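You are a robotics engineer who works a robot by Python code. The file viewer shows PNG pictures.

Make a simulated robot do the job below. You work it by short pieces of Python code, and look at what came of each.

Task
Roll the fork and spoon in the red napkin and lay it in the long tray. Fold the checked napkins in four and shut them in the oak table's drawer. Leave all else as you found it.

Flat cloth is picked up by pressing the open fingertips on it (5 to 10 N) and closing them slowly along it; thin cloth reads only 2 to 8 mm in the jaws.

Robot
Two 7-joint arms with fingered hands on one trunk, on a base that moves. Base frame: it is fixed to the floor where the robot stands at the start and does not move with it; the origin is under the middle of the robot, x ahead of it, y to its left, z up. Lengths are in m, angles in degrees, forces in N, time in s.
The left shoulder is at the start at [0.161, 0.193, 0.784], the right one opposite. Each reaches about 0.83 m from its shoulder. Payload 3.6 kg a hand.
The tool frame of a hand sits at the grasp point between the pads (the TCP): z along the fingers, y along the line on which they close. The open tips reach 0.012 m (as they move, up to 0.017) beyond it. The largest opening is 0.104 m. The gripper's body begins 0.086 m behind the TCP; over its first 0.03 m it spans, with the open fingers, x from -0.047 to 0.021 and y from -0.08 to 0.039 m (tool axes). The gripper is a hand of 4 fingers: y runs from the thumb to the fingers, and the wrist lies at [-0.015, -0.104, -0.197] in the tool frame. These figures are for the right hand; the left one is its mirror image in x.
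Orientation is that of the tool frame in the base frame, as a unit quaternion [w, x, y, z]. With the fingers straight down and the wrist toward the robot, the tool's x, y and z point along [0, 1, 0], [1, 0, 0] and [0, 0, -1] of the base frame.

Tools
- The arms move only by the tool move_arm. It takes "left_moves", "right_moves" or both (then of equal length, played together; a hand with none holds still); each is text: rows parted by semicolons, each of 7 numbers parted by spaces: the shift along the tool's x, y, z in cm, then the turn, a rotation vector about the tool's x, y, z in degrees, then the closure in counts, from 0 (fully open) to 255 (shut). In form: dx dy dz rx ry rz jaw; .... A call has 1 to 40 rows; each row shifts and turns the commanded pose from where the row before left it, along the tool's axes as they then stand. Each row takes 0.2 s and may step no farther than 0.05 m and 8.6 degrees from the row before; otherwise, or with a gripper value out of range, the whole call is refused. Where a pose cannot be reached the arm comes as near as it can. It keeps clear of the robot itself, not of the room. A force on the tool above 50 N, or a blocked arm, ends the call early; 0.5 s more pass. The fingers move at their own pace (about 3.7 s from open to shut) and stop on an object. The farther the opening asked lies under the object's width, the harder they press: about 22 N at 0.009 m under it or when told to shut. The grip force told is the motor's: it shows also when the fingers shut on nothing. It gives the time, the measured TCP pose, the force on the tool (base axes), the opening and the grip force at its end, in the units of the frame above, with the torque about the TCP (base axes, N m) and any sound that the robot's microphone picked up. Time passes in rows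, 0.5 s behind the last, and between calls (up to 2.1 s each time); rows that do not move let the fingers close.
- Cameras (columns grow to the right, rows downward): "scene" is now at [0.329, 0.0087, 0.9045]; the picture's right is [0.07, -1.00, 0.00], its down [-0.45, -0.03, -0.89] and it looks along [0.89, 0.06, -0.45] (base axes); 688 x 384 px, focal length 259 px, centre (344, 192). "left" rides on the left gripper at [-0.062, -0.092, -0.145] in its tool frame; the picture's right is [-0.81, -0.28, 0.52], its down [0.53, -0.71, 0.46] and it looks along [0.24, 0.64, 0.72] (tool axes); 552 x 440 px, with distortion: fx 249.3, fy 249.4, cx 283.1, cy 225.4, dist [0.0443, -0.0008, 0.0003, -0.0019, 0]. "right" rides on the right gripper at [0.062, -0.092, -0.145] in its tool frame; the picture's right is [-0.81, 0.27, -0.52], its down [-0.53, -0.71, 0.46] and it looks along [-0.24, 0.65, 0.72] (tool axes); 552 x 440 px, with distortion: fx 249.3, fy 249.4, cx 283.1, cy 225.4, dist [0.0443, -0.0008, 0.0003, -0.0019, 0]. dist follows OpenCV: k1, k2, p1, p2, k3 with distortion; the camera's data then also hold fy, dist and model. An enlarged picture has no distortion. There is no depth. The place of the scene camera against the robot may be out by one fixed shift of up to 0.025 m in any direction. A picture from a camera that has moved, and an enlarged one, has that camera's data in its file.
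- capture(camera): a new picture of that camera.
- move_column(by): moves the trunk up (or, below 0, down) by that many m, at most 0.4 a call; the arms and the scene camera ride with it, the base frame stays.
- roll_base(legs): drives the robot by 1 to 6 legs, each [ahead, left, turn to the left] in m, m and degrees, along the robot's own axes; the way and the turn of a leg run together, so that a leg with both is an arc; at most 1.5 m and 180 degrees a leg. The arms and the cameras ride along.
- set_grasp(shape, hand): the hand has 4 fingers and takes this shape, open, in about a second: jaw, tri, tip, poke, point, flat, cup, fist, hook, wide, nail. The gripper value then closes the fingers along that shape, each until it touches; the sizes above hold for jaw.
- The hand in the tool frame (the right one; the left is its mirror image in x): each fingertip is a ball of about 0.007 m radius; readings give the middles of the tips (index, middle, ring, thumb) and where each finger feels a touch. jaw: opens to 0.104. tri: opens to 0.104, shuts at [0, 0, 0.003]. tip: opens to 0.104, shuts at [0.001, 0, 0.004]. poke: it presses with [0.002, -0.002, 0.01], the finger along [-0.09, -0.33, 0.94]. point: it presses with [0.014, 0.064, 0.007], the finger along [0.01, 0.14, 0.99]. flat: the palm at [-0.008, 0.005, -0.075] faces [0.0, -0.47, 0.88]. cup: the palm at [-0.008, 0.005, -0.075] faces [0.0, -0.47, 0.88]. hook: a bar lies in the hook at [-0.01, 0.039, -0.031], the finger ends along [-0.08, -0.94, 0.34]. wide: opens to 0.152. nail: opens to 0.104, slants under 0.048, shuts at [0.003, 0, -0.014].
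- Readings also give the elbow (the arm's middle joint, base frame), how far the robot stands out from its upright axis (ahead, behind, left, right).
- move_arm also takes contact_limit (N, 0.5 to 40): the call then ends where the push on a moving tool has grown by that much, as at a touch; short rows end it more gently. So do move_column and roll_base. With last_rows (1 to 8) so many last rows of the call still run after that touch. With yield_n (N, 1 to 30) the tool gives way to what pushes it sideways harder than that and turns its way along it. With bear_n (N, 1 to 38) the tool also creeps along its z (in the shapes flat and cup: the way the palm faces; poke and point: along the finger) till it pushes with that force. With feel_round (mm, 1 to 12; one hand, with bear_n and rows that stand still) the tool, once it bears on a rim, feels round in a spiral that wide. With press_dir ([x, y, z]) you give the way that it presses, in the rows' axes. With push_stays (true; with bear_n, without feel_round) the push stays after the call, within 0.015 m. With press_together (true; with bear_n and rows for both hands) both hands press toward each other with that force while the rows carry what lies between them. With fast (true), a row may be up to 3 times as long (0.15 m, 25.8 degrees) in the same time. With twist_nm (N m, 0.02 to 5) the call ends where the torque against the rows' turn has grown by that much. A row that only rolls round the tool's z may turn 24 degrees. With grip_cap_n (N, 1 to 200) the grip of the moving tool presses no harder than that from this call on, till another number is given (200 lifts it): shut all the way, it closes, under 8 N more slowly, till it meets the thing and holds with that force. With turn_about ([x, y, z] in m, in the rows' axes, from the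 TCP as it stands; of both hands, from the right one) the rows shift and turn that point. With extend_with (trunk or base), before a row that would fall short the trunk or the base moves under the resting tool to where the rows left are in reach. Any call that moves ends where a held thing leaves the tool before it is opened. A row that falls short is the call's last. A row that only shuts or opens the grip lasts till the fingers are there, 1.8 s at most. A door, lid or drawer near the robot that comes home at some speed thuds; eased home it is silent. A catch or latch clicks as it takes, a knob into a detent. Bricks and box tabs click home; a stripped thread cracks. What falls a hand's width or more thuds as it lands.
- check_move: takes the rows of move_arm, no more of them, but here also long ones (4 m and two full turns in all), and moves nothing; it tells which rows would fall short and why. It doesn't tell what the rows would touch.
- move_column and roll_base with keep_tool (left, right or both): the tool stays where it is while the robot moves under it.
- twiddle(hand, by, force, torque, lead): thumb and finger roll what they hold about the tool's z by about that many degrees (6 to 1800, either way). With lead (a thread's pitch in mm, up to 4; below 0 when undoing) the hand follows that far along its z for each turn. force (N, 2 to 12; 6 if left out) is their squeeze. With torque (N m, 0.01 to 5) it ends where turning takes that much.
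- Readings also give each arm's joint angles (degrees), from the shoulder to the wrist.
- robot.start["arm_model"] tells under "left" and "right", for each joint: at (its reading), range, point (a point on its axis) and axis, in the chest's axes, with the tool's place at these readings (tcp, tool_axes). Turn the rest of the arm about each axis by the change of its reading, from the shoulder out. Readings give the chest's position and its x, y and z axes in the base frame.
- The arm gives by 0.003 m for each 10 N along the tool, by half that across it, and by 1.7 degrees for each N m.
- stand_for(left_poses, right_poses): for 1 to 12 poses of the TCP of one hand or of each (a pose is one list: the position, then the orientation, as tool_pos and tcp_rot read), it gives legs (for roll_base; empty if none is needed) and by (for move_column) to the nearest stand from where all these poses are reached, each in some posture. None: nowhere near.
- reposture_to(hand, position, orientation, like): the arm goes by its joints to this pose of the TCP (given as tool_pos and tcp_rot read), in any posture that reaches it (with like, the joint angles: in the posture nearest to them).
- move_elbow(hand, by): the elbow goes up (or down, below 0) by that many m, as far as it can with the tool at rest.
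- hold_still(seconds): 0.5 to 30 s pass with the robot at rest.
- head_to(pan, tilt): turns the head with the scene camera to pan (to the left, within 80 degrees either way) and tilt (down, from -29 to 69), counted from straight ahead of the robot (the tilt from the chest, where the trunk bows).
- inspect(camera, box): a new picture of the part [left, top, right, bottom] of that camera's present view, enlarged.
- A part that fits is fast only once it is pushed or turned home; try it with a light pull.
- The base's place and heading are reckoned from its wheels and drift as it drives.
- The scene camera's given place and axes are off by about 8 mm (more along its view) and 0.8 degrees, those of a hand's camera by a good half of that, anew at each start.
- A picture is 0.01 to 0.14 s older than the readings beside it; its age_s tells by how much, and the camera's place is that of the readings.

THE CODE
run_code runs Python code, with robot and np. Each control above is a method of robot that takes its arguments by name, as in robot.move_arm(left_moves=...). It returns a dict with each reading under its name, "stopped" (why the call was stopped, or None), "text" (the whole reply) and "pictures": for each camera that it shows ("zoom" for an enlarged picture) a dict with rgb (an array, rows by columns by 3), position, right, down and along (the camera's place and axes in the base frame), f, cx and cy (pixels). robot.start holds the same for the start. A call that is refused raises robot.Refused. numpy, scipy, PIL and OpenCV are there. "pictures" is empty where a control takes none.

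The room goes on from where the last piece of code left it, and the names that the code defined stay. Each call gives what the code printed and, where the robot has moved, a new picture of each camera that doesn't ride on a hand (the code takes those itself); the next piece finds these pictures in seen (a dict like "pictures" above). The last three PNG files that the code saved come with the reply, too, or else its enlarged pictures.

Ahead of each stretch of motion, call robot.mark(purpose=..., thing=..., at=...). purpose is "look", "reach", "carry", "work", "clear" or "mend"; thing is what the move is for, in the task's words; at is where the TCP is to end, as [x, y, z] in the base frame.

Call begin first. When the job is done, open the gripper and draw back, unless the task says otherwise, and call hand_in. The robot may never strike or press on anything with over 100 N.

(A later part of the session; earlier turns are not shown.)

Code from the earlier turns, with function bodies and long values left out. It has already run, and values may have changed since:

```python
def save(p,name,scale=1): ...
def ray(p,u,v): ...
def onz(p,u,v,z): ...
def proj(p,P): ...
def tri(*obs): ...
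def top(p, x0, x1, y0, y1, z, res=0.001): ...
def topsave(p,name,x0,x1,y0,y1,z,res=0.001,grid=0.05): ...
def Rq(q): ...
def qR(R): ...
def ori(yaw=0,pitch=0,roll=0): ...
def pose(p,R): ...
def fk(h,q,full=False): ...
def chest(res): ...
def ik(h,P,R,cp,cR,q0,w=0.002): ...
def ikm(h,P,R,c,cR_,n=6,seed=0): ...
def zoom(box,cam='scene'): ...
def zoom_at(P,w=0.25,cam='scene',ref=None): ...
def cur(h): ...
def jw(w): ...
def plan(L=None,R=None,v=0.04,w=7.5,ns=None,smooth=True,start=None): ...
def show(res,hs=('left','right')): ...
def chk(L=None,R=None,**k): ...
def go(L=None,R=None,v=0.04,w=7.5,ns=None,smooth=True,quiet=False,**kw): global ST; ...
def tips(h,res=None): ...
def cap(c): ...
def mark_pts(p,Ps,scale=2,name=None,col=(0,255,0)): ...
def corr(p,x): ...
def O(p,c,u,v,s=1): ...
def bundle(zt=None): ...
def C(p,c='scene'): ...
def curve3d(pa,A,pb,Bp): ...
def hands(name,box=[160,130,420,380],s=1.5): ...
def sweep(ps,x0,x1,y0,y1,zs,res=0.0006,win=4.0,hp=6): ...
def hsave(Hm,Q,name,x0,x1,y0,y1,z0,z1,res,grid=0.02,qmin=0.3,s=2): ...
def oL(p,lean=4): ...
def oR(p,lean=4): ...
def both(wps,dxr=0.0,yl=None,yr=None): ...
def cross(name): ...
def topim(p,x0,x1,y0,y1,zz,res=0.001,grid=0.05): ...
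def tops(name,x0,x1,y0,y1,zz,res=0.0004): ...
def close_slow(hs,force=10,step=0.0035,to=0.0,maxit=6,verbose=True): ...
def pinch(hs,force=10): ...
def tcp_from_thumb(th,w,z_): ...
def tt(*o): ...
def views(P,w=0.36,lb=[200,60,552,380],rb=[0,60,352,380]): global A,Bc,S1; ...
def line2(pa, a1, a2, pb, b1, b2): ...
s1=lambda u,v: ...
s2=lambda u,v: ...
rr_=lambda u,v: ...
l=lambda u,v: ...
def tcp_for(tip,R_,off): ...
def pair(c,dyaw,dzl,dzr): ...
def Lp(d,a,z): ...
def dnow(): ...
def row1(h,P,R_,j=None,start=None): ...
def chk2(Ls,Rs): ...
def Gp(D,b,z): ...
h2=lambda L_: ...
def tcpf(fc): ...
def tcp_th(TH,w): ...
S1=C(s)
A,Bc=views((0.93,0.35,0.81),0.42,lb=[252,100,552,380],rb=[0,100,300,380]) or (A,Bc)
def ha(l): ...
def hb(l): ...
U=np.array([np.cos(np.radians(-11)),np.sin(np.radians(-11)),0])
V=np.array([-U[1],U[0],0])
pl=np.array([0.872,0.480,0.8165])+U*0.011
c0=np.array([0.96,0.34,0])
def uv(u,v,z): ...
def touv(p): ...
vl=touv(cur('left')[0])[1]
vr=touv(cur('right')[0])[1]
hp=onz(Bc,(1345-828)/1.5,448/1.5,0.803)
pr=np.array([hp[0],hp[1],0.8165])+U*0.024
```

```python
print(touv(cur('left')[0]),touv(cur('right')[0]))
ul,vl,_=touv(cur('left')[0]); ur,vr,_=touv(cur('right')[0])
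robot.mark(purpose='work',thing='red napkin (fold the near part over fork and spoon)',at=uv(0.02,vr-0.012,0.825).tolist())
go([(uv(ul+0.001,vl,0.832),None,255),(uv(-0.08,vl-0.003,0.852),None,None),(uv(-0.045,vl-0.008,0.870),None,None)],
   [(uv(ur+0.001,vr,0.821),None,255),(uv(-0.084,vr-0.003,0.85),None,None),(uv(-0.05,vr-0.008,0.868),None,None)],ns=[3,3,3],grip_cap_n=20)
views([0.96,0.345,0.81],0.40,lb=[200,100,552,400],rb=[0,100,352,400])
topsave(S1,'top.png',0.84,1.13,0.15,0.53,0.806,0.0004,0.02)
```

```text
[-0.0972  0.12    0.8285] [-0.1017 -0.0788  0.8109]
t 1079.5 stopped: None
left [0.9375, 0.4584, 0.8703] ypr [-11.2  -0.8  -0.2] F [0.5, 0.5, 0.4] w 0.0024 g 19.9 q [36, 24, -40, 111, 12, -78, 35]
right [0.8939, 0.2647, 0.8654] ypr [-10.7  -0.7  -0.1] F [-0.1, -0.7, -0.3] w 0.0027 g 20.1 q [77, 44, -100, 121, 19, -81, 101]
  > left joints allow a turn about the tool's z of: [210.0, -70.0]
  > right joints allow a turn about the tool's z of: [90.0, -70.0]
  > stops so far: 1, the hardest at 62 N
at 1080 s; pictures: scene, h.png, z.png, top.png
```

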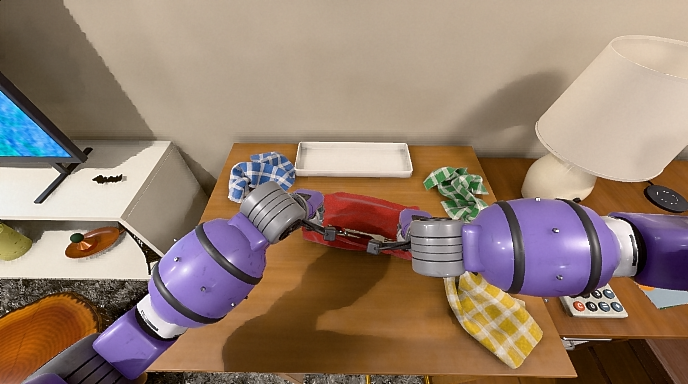

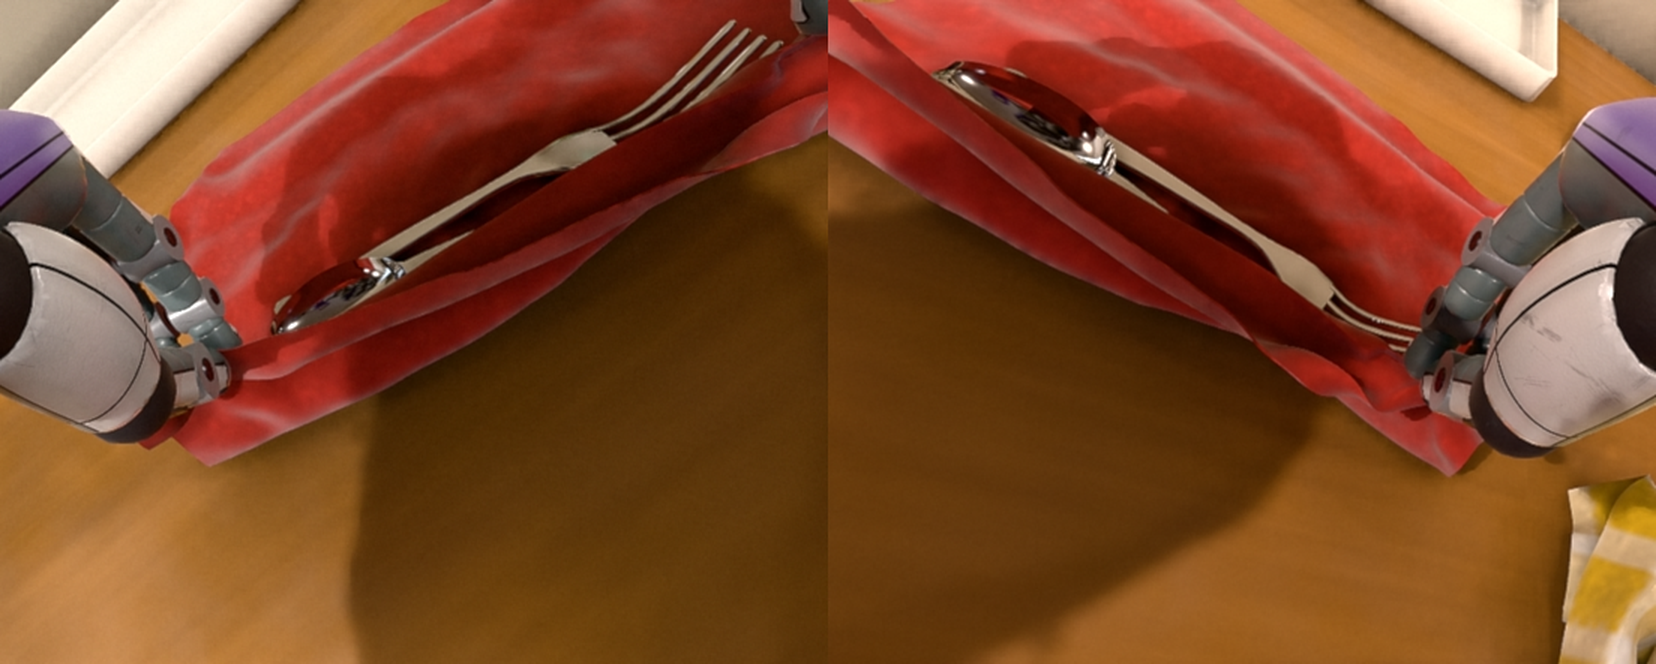

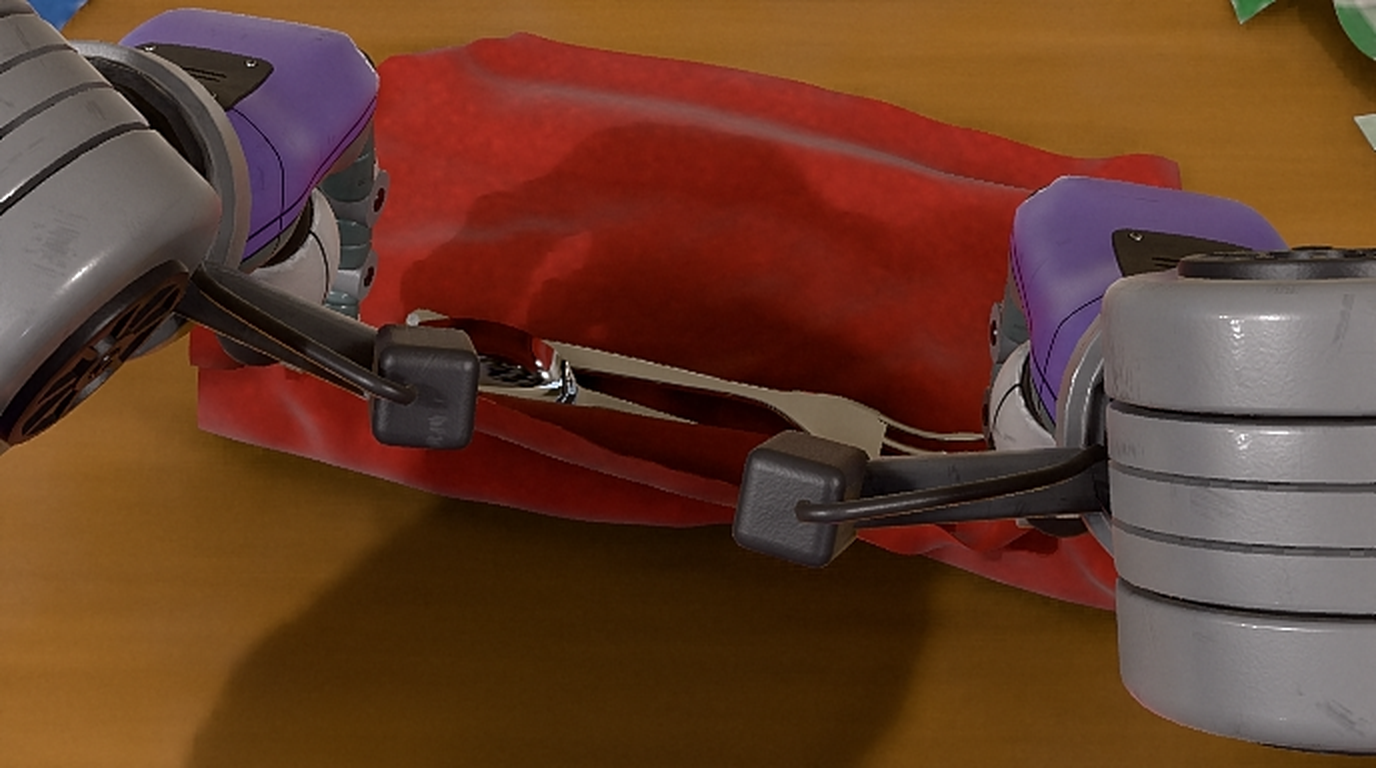

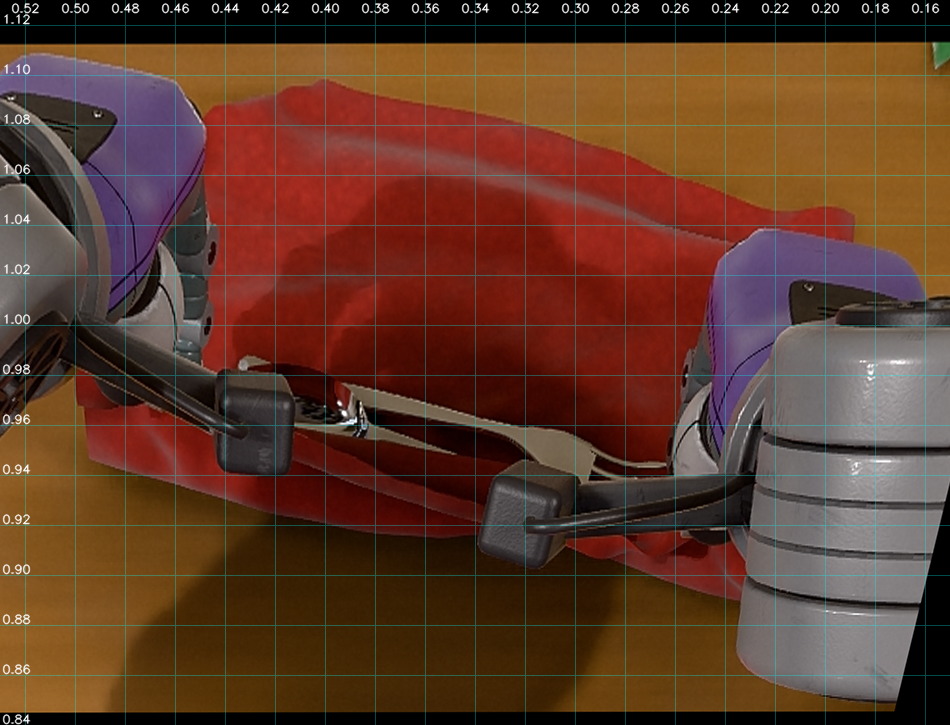

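```python
print('tines',onz(A,730/1.5,20/1.5,0.812).round(3),onz(A,780/1.5,42/1.5,0.812).round(3))
print('fork shoulder',onz(A,575/1.5,132/1.5,0.808).round(3),onz(Bc,(1330-828)/1.5,280/1.5,0.808).round(3))
print('handle end',onz(S1,412/2,314/2,0.806).round(3), 'spoon tip',tt((A,272/1.5,328/1.5),(Bc,(937-828)/1.5,73/1.5)))
print('spoon far rim',onz(Bc,(1050-828)/1.5,85/1.5,0.815).round(3),onz(A,335/1.5,265/1.5,0.815).round(3))
```

```text
tines [0.944 0.238 0.812] [0.926 0.241 0.812]
fork shoulder [0.953 0.298 0.808] [0.951 0.293 0.808]
handle end [0.986 0.433 0.806] spoon tip ([0.9642, 0.4378, 0.8201], [0.0032, 0.0032])
spoon far rim [0.98  0.413 0.815] [0.975 0.4   0.815]
at 1080 s; pictures: none, as the robot has not moved
```

```python
L=[([0.975,0.452,0.860],ori(-12,-10,0),None),([1.001,0.447,0.836],ori(-12,-20,0),None)]
R=[([0.933,0.255,0.859],ori(-12,-10,0),None),([0.962,0.247,0.836],ori(-12,-20,0),None)]
m,e,n=plan(L,R,ns=[3,4]); print(robot.check_move(**m)['text'][:100])
go(L,R,ns=[3,4])
views([0.97,0.345,0.81],0.36,lb=[220,140,552,420],rb=[0,140,332,420])
topsave(S1,'top.png',0.86,1.13,0.15,0.53,0.81,0.0004,0.02)
```

```text
every row is in reach
left fingertips at the last pose, as now bent (base frame): [[1.006, 0.438, 0.
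t 1081.4 stopped: None
left [1.0008, 0.4468, 0.8356] ypr [-12.  -19.6  -0.1] F [0.7, 0.7, 0.4] w 0.0024 g 19.6 q [54, 11, -41, 74, 25, -82, 23]
right [0.9619, 0.2473, 0.8364] ypr [-11.9 -19.8   0.3] F [-0.1, -1.0, 0.0] w 0.0027 g 20.1 q [82, 38, -94, 91, 52, -66, 76]
  > left joints allow a turn about the tool's z of: [70.0, -80.0]
  > right joints allow a turn about the tool's z of: [100.0, -110.0]
  > stops so far: 1, the hardest at 62 N
at 1082 s; pictures: scene, h.png, z.png, top.png
```

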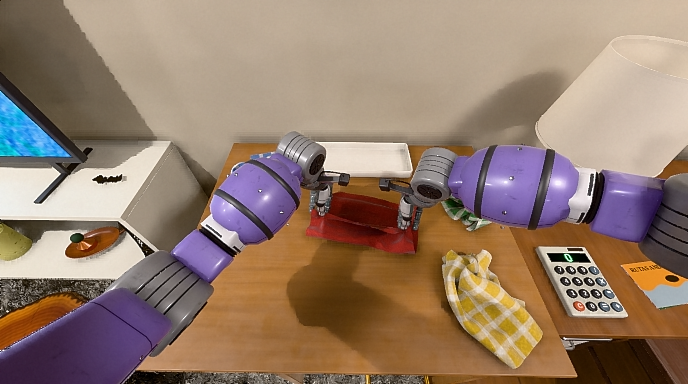

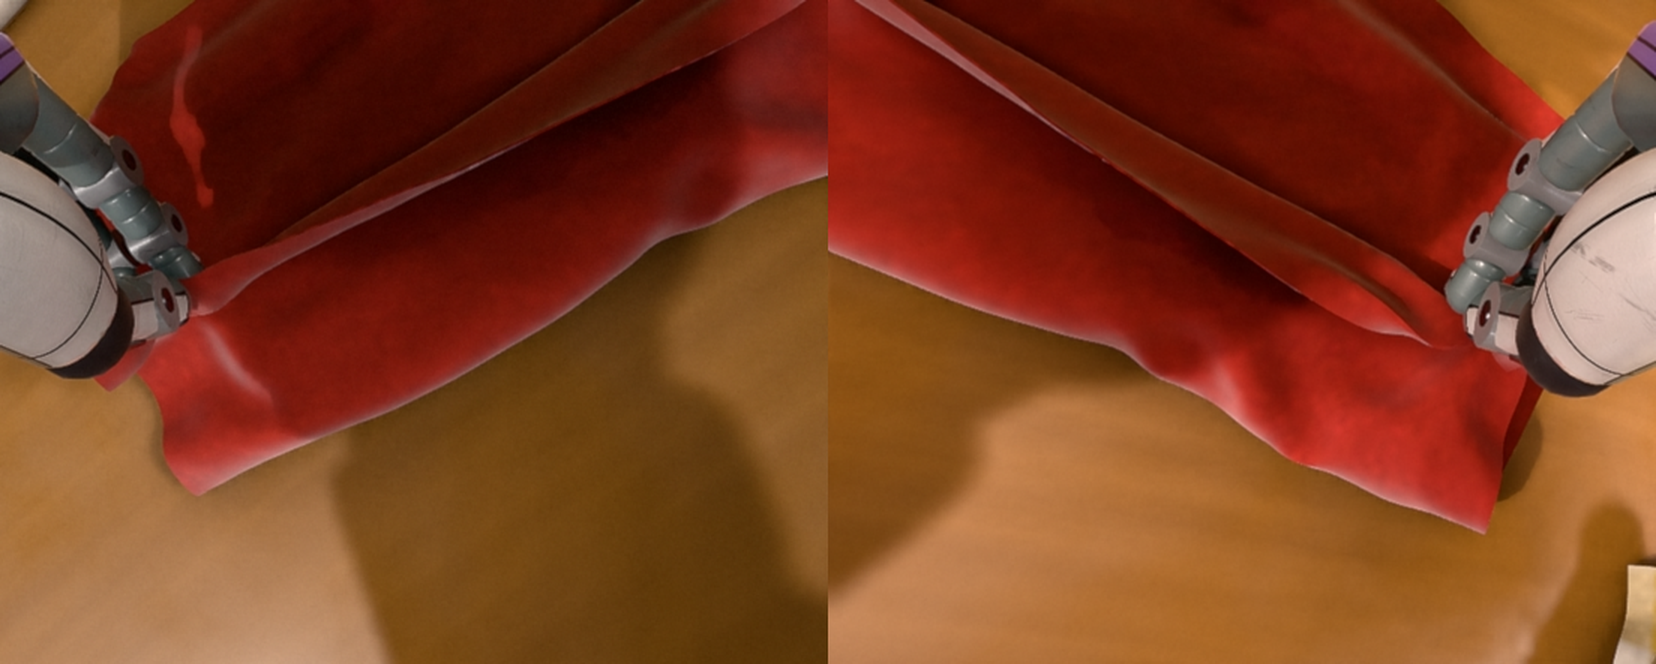

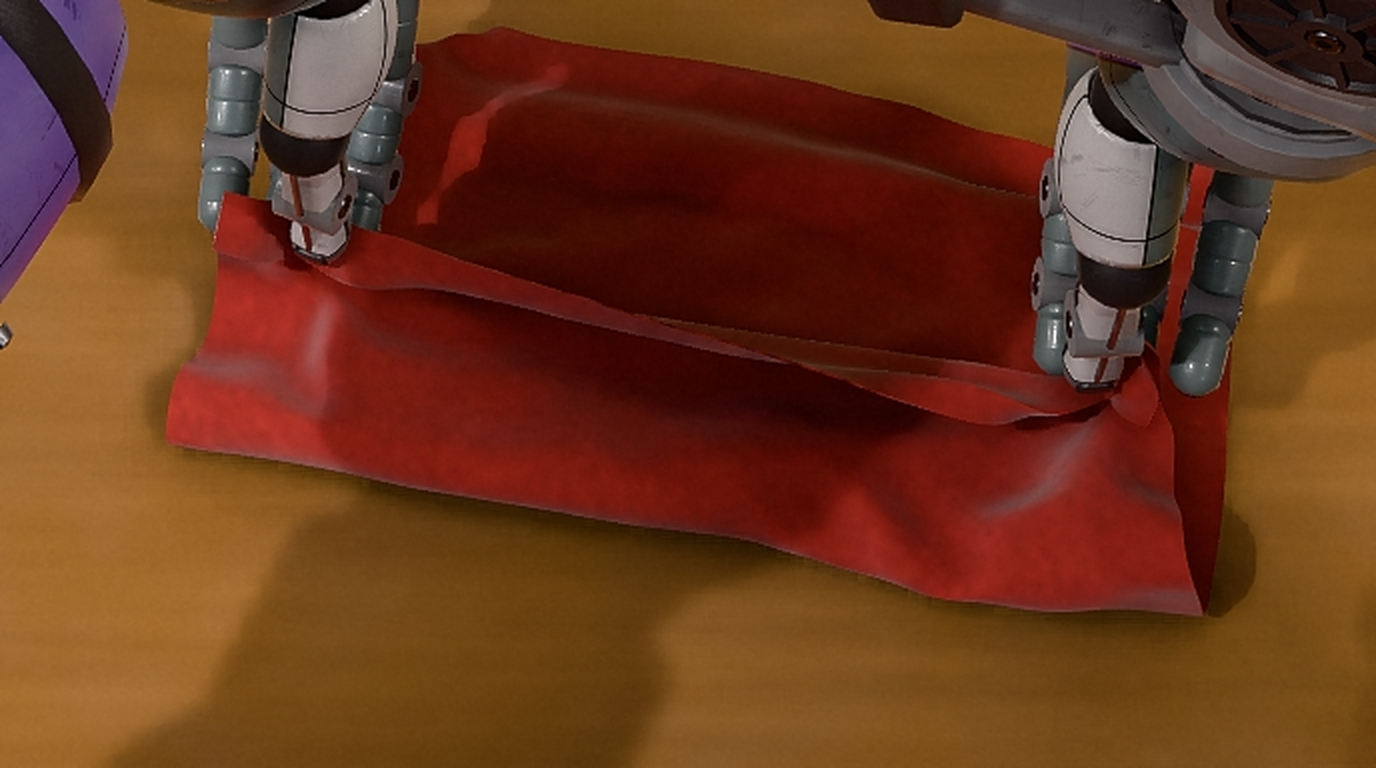

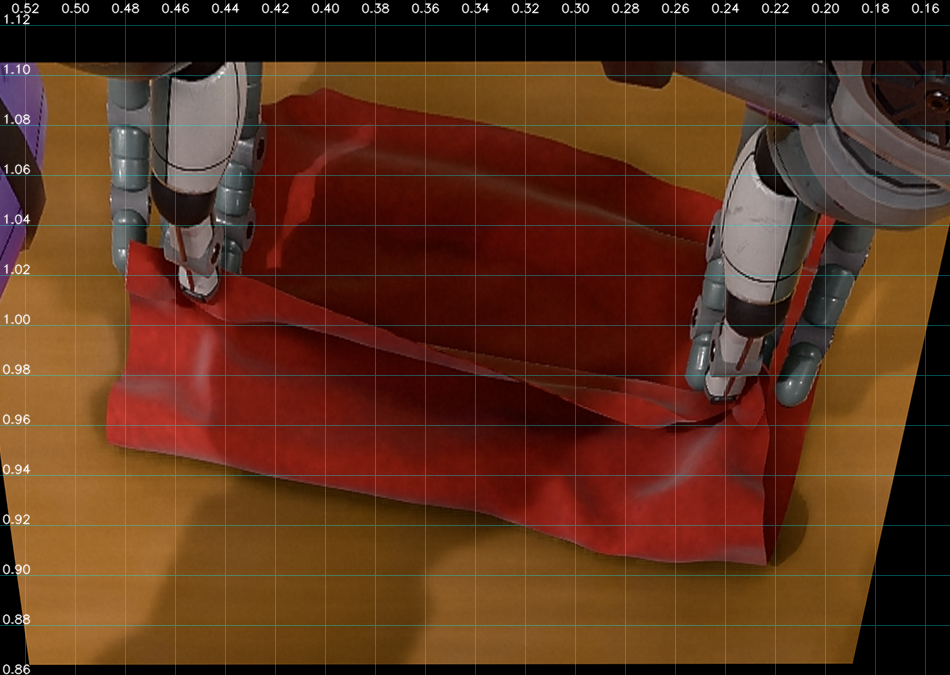

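```python
L=[([1.003,0.4465,0.819],ori(-12,-22,0),None)]
R=[([0.965,0.2465,0.819],ori(-12,-22,0),None)]
go(L,R,ns=[4],contact_limit=3)
robot.mark(purpose='clear',thing='red napkin (inner flap)',at=[1.02,0.22,0.85])
L=[([1.010,0.445,0.820],None,jw(0.018)),([1.026,0.442,0.824],ori(-12,-18,0),jw(0.022)),([1.05,0.437,0.848],ori(-13,-6,0),jw(0.03))]
R=[([0.972,0.245,0.820],None,jw(0.018)),([0.988,0.242,0.824],ori(-12,-18,0),jw(0.022)),([1.012,0.225,0.848],ori(-13,-6,0),jw(0.03))]
go(L,R,ns=[4,3,3])
views([0.99,0.335,0.81],0.36,lb=[220,160,552,440],rb=[0,160,332,440])
topsave(S1,'top.png',0.86,1.13,0.15,0.53,0.805,0.0004,0.02)
```

```text
t 1082.9 stopped: None
left [1.0035, 0.4472, 0.8192] ypr [-11.9 -22.2  -0.1] F [0.7, 0.4, 0.5] w 0.0024 g 20.0 q [56, 9, -41, 68, 25, -81, 21]
right [0.9645, 0.2463, 0.8183] ypr [-12.1 -22.2  -0.3] F [-0.4, -0.7, -0.1] w 0.0027 g 20.2 q [80, 36, -94, 86, 54, -65, 72]
  > left joints allow a turn about the tool's z of: [60.0, -70.0]
  > right joints allow a turn about the tool's z of: [80.0, -100.0]
  > stops so far: 1, the hardest at 62 N
t 1085.4 stopped: None
left [1.0489, 0.4368, 0.8482] ypr [-13.   -6.1   0.2] F [0.5, 0.0, 0.0] w 0.0277 g 0.1 q [54, 11, -41, 75, 19, -70, 23]
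right [1.0117, 0.2242, 0.8483] ypr [-12.9  -5.9  -0. ] F [-0.3, -0.9, -0.2] w 0.0297 g 0.0 q [82, 39, -95, 91, 37, -63, 83]
  > left joints allow a turn about the tool's z of: [70.0, -80.0]
  > right joints allow a turn about the tool's z of: [100.0, -40.0]
  > stops so far: 1, the hardest at 62 N
at 1085 s; pictures: scene, h.png, z.png, top.png
```

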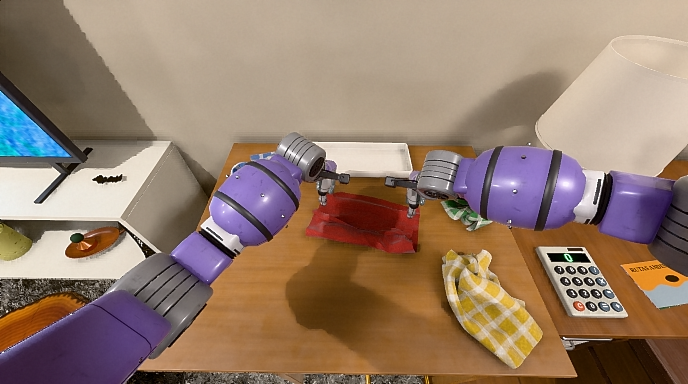

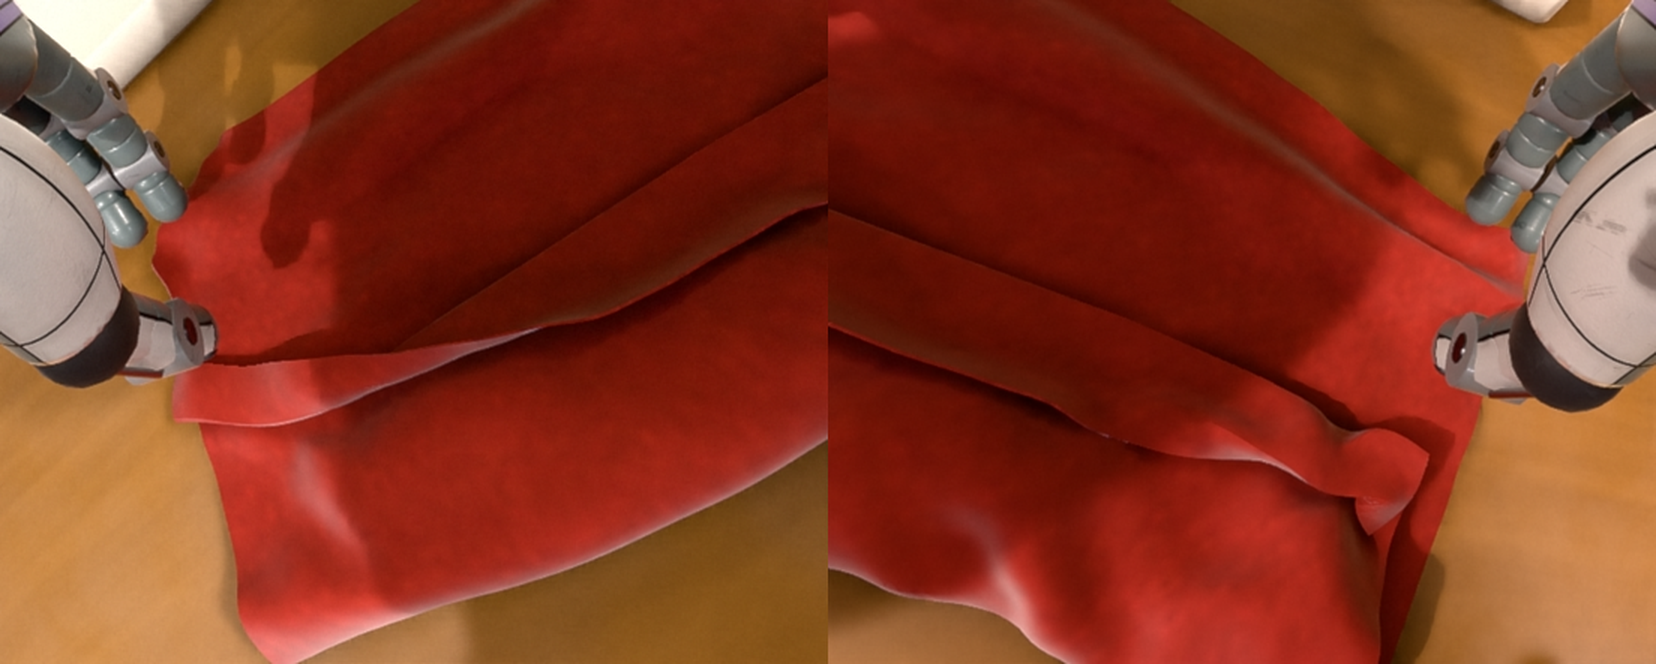

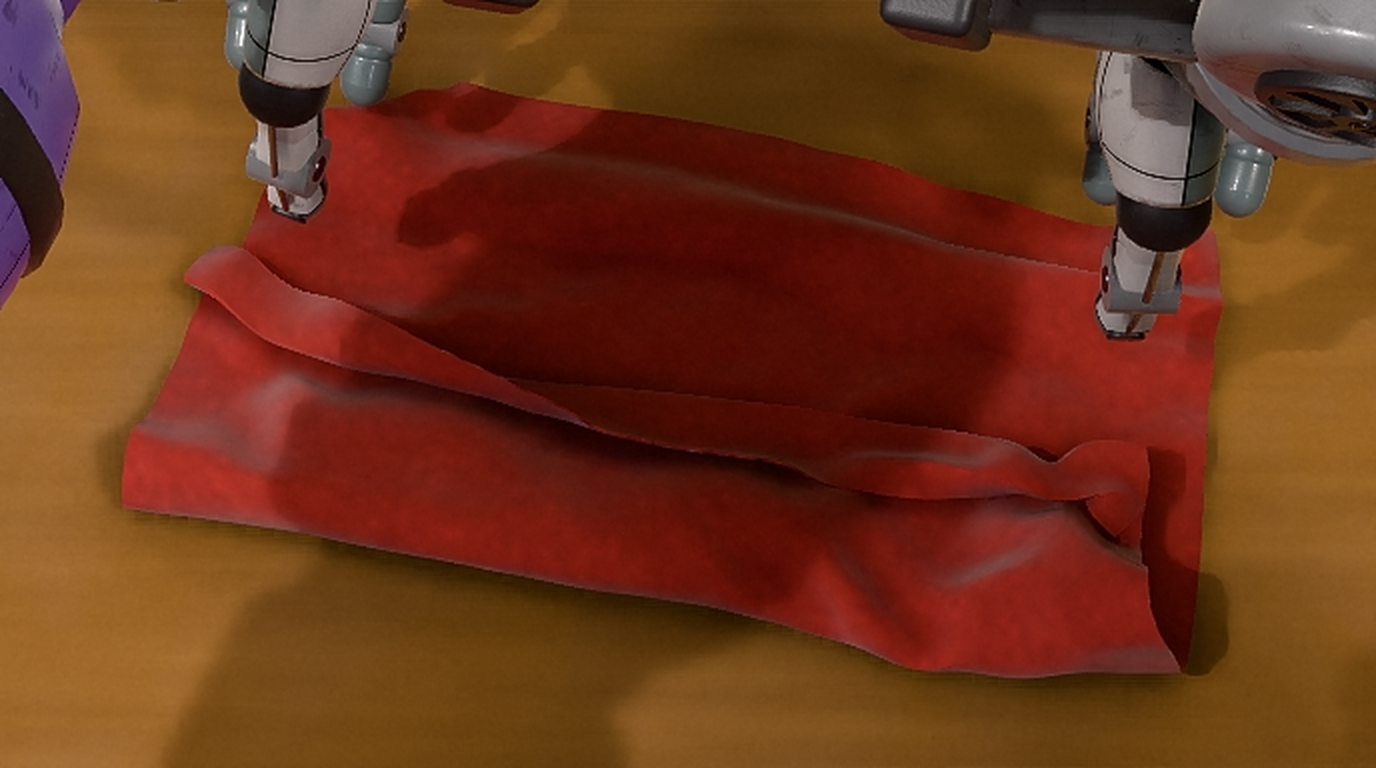

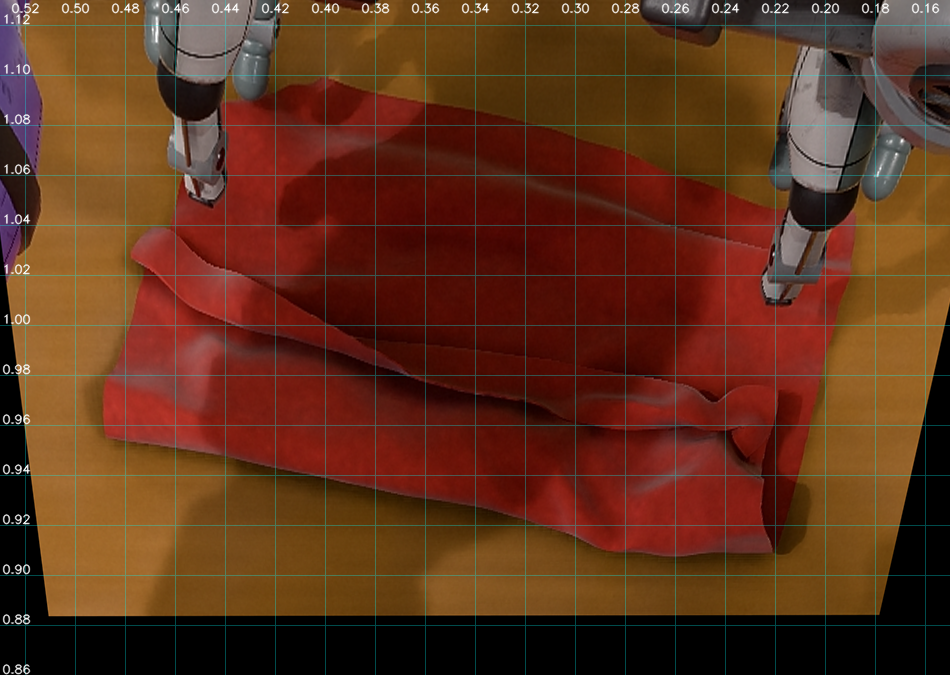

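```python
U=np.array([np.cos(np.radians(-13)),np.sin(np.radians(-13)),0]); V=np.array([-U[1],U[0],0])
pl=np.array([1.089,0.424,0.8165])-U*0.021; pr=np.array([1.046,0.214,0.8165])-U*0.020
robot.mark(purpose='reach',thing='red napkin (far corners)',at=pr.tolist())
L=[(pl+[0,0,0.014],ori(-13,-0.5,0),jw(0.034)),(pl,None,None)]; R=[(pr+[0,0,0.014],ori(-13,-0.5,0),jw(0.034)),(pr,None,None)]
m,e,n=plan(L,R,ns=[3,2]); print(robot.check_move(**m)['text'][:100])
go(L,R,ns=[3,2])
hands('h0.png',[200,160,420,360],1.5)
```

```text
every row is in reach
left fingertips at the last pose, as now bent (base frame): [[1.089, 0.418, 0.
t 1086.8 stopped: None
left [1.0691, 0.429, 0.8169] ypr [-13.1  -0.6  -0.1] F [0.9, 0.6, 0.6] w 0.0323 g 0.0 q [53, 9, -41, 67, 16, -57, 23]
right [1.0268, 0.219, 0.8162] ypr [-12.9  -0.9  -0. ] F [-0.1, -1.0, -0.2] w 0.0335 g 0.0 q [79, 37, -97, 86, 28, -58, 88]
  > left joints allow a turn about the tool's z of: [60.0, -70.0]
  > right joints allow a turn about the tool's z of: [90.0, -40.0]
  > stops so far: 1, the hardest at 62 N
at 1087 s; pictures: scene, h0.png
```

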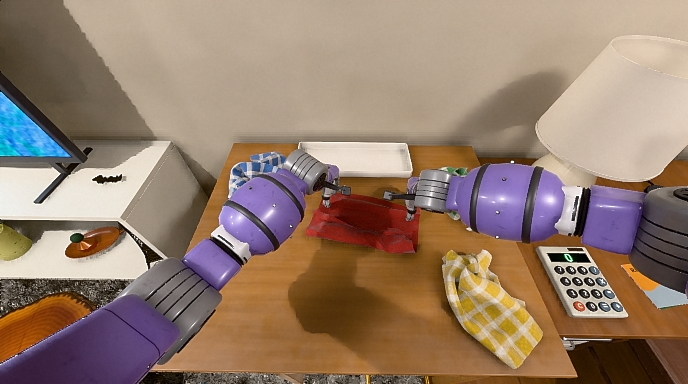

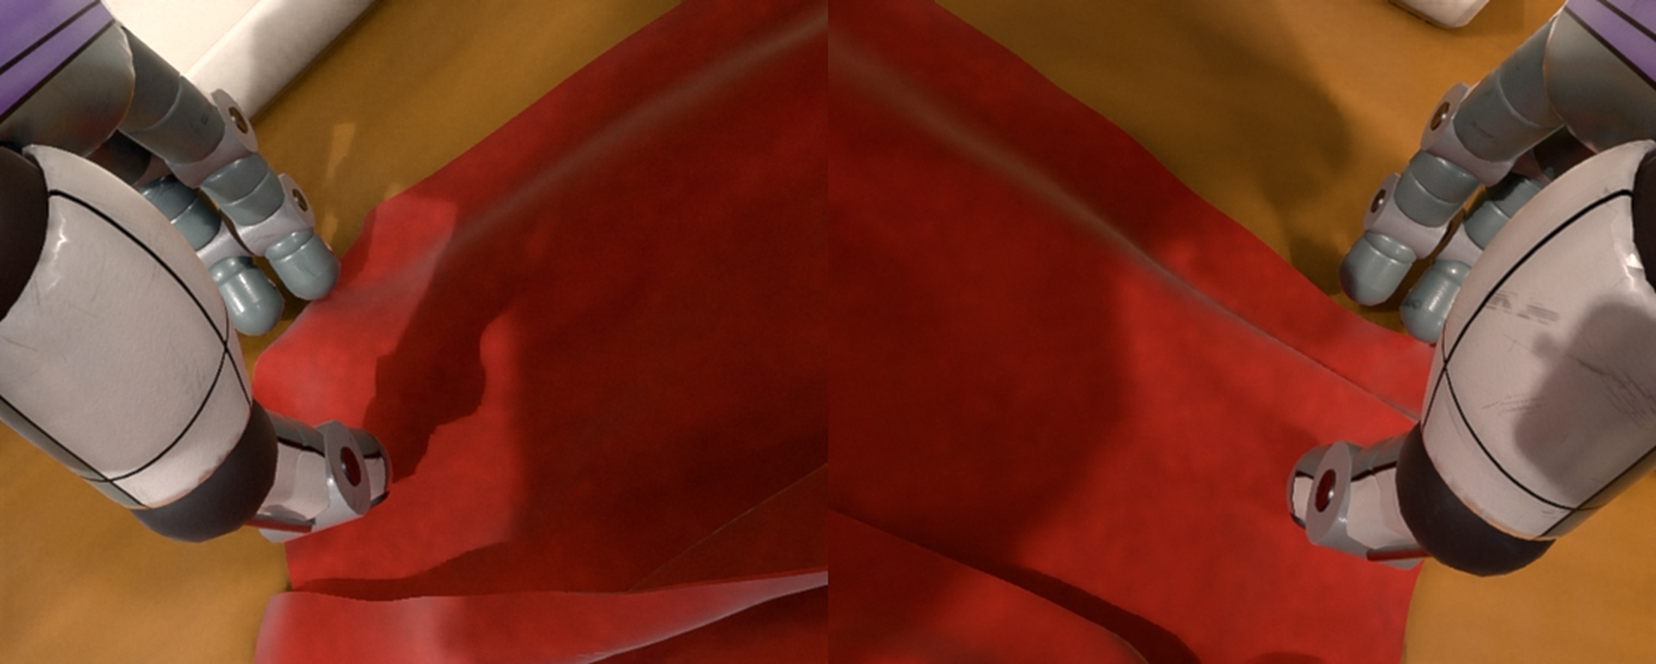

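```python
robot.mark(purpose='work',thing='red napkin (pinch the far hem)',at=pr.tolist())
go([(cur('left')[0]+U*0.003,None,jw(0.028))],[(cur('right')[0]+U*0.003,None,jw(0.028))],ns=[2],quiet=True)
pinch(['left','right'],7)
hands('h.png',[220,200,400,360],1.5)
```

```text
t 1093.1 stopped: None
left [1.0723, 0.4277, 0.8112] ypr [-13.1  -0.1  -0.2] F [-0.1, 1.8, 7.3] w 0.0069 g 21.9 q [53, 8, -41, 65, 15, -56, 23]
right [1.031, 0.217, 0.8097] ypr [-13.   -0.3   0.1] F [0.2, -3.2, 6.2] w 0.0041 g 22.2 q [78, 36, -97, 84, 27, -56, 88]
  > left_mean force: [-0.07, 1.13, 7.38]
  > right_mean force: [0.01, -1.82, 5.17]
  > left joints allow a turn about the tool's z of: [60.0, -70.0]
  > right joints allow a turn about the tool's z of: [90.0, -40.0]
  > stops so far: 1, the hardest at 62 N
[[-0.0068, 0.0104, 0.0029], [0.0106, 0.009, 0.0015], [0.0278, 0.0074, 0.0004], [-0.0007, -0.0032, -0.0008]]
[[0.0083, 0.0059, 0.0027], [-0.0113, 0.0062, 0.0032], [-0.028, 0.0049, 0.0002], [-0.0013, 0.0026, -0.0023]]
at 1093 s; pictures: scene, h.png
```

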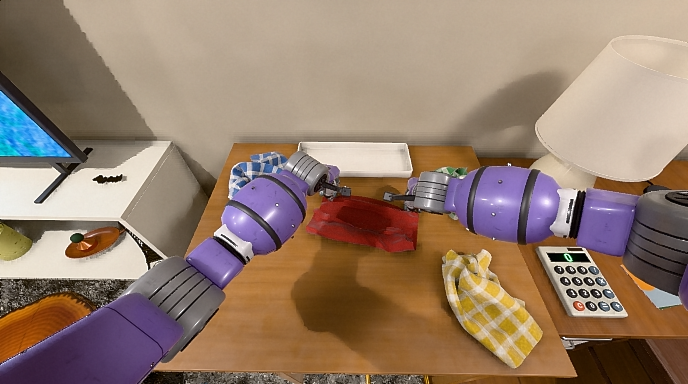

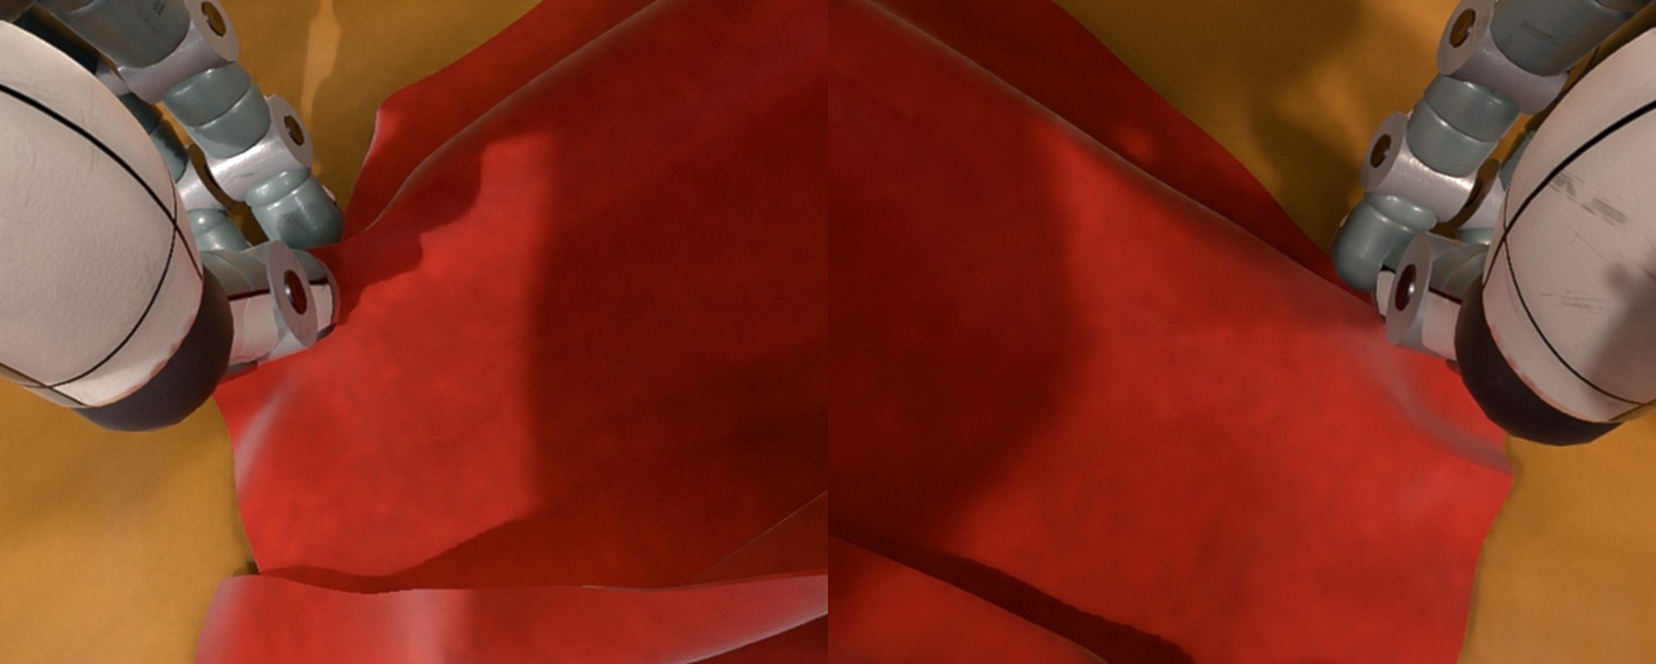

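```python
pl=cur('left')[0]; pr=cur('right')[0]; Z=np.array([0,0,1.])
robot.mark(purpose='work',thing='red napkin (outer turn over the bundle)',at=[0.90,0.245,0.825])
go([(pl+Z*0.011,None,255),(pl-U*0.012+Z*0.035,None,None)],[(pr+Z*0.011,None,255),(pr-U*0.012+Z*0.035,None,None)],ns=[4,3],grip_cap_n=20)
views([0.99,0.335,0.81],0.36,lb=[220,160,552,440],rb=[0,160,332,440])
```

```text
t 1094.4 stopped: stopped in row 5 (right hand): the held thing left the tool; the commanded pose is now the measured one
left [1.0709, 0.4279, 0.8225] ypr [-13.1  -0.4  -0.1] F [0.5, 0.5, 0.1] w 0.0029 g 20.0 q [53, 9, -41, 68, 16, -58, 23]
right [1.029, 0.2177, 0.8205] ypr [-12.9  -0.7   0.1] F [0.1, -1.0, -0.4] w 0.0 g 1.5 q [79, 37, -96, 86, 28, -58, 87]
  > left joints allow a turn about the tool's z of: [60.0, -70.0]
  > right joints allow a turn about the tool's z of: [90.0, -40.0]
  > stops so far: 1, the hardest at 62 N
  > stopped in row 5 (right hand): the held thing left the tool; the commanded pose is now the measured one
at 1096 s; pictures: scene, h.png, z.png
```

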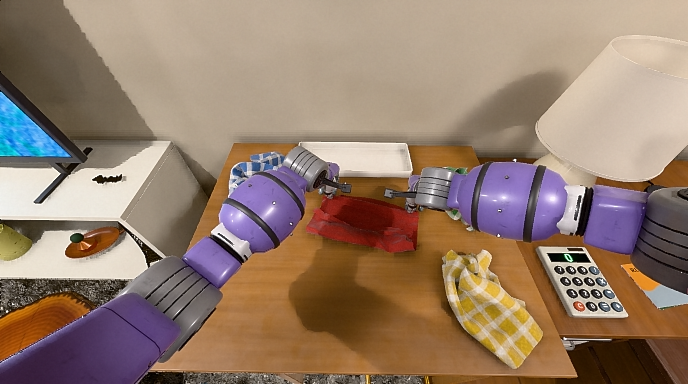

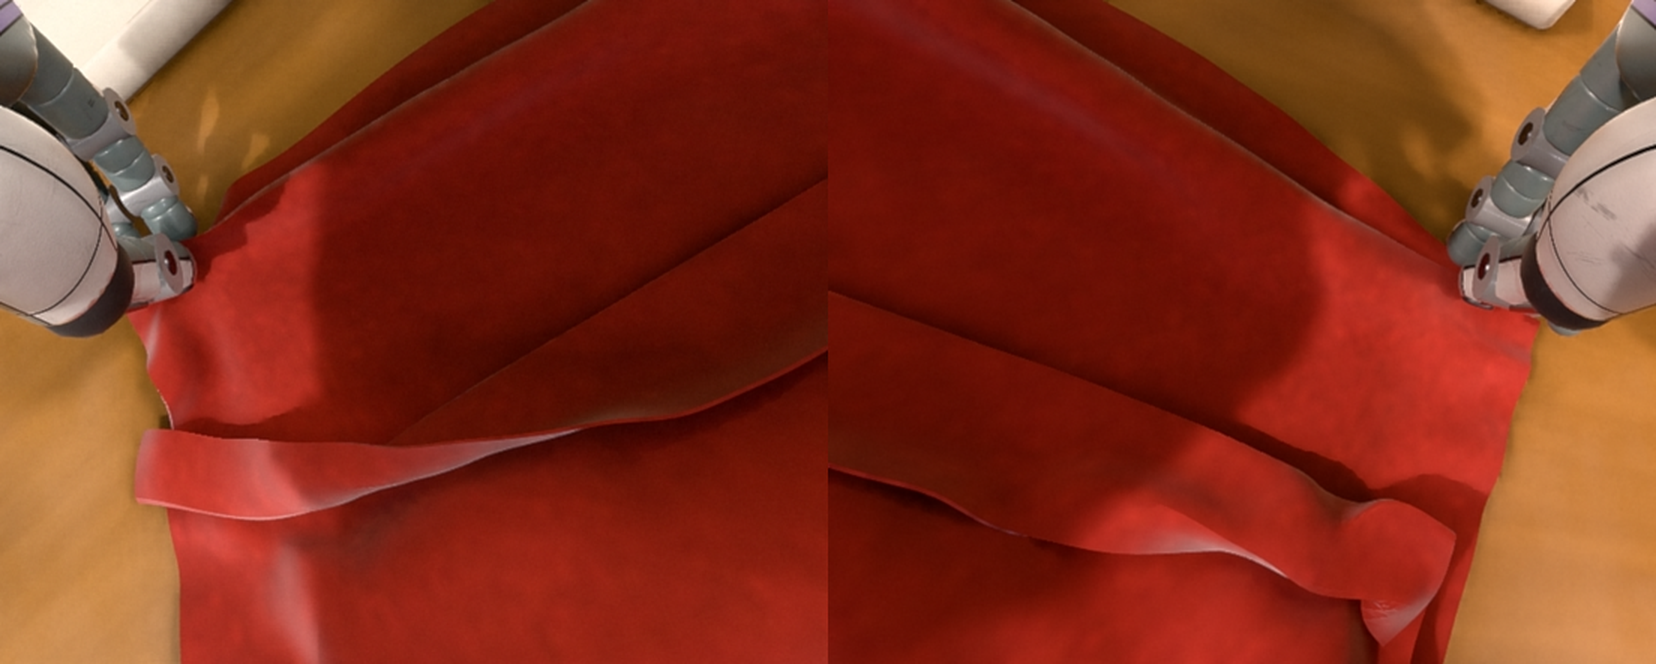

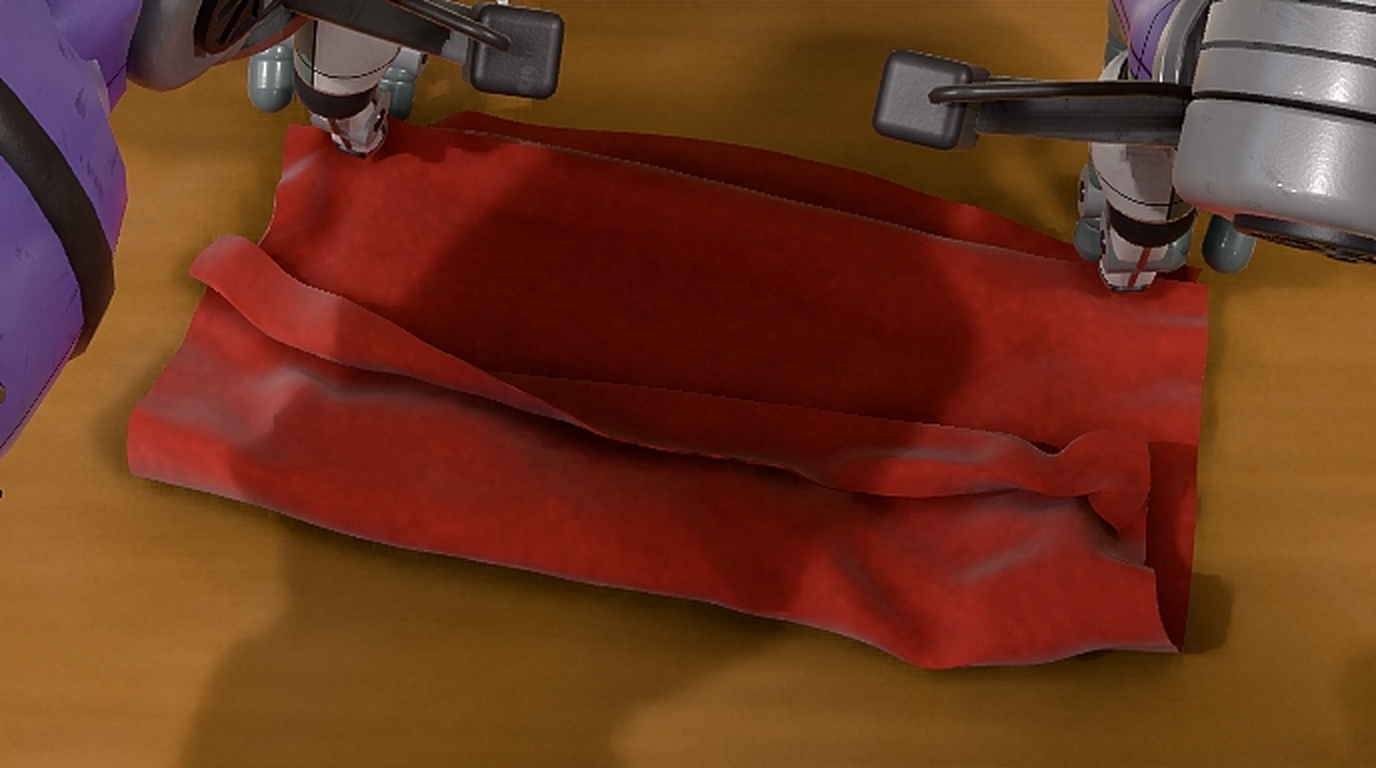

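```python
for uv_ in [(900,178),(980,205),(1060,243),(1200,270),(930,233),(1060,262)]:
    print(uv_,onz(S1,uv_[0]/2,uv_[1]/2,0.803).round(3),onz(S1,uv_[0]/2,uv_[1]/2,0.812).round(3))
for uv_ in [(1200,55),(1300,130),(1380,195),(1440,250)]:
    print('R',uv_,onz(Bc,(uv_[0]-828)/1.5,uv_[1]/1.5,0.803).round(3))
```

```text
(900, 178) [1.065 0.274 0.803] [1.058 0.276 0.812]
(980, 205) [1.055 0.252 0.803] [1.048 0.254 0.812]
(1060, 243) [1.042 0.231 0.803] [1.035 0.234 0.812]
(1200, 270) [1.032 0.193 0.803] [1.026 0.197 0.812]
(930, 233) [1.045 0.268 0.803] [1.038 0.27  0.812]
(1060, 262) [1.035 0.232 0.803] [1.029 0.235 0.812]
R (1200, 55) [1.075 0.309 0.803]
R (1300, 130) [1.063 0.276 0.803]
R (1380, 195) [1.05  0.248 0.803]
R (1440, 250) [1.039 0.226 0.803]
at 1096 s; pictures: none, as the robot has not moved
```

```python
pr=np.array([1.030,0.247,0.8165])
robot.mark(purpose='mend',thing='red napkin (far right corner slipped)',at=pr.tolist())
go(R=[([1.029,0.228,0.832],None,jw(0.02)),(pr+Z*0.014,ori(-15,0.5,0),jw(0.036)),(pr,None,None)],ns=[3,4,2],quiet=True)
hands('h0.png',[200,160,420,360],1.5)
pinch(['right'],7)
hands('h.png',[220,200,400,360],1.5)
```

```text
t 1103.3 stopped: None
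right [1.0316, 0.2451, 0.8108] ypr [-15.    0.9   0. ] F [0.2, -3.9, 7.7] w 0.005 g 21.9 q [76, 32, -94, 84, 24, -62, 91]
  > left_mean force: [0.69, 0.39, 0.22]
  > right_mean force: [1.14, -1.93, 7.17]
  > right_touch: [[0.006, 0.0107, 0.0108], -, -, -]
  > right joints allow a turn about the tool's z of: [80.0, -50.0]
  > stops so far: 1, the hardest at 62 N
[[0.0087, 0.009, 0.0038], [-0.0108, 0.0074, 0.0014], [-0.0278, 0.0056, 0.0001], [0.0004, -0.0011, 0.0005]]
at 1103 s; pictures: scene, h0.png, h.png
```

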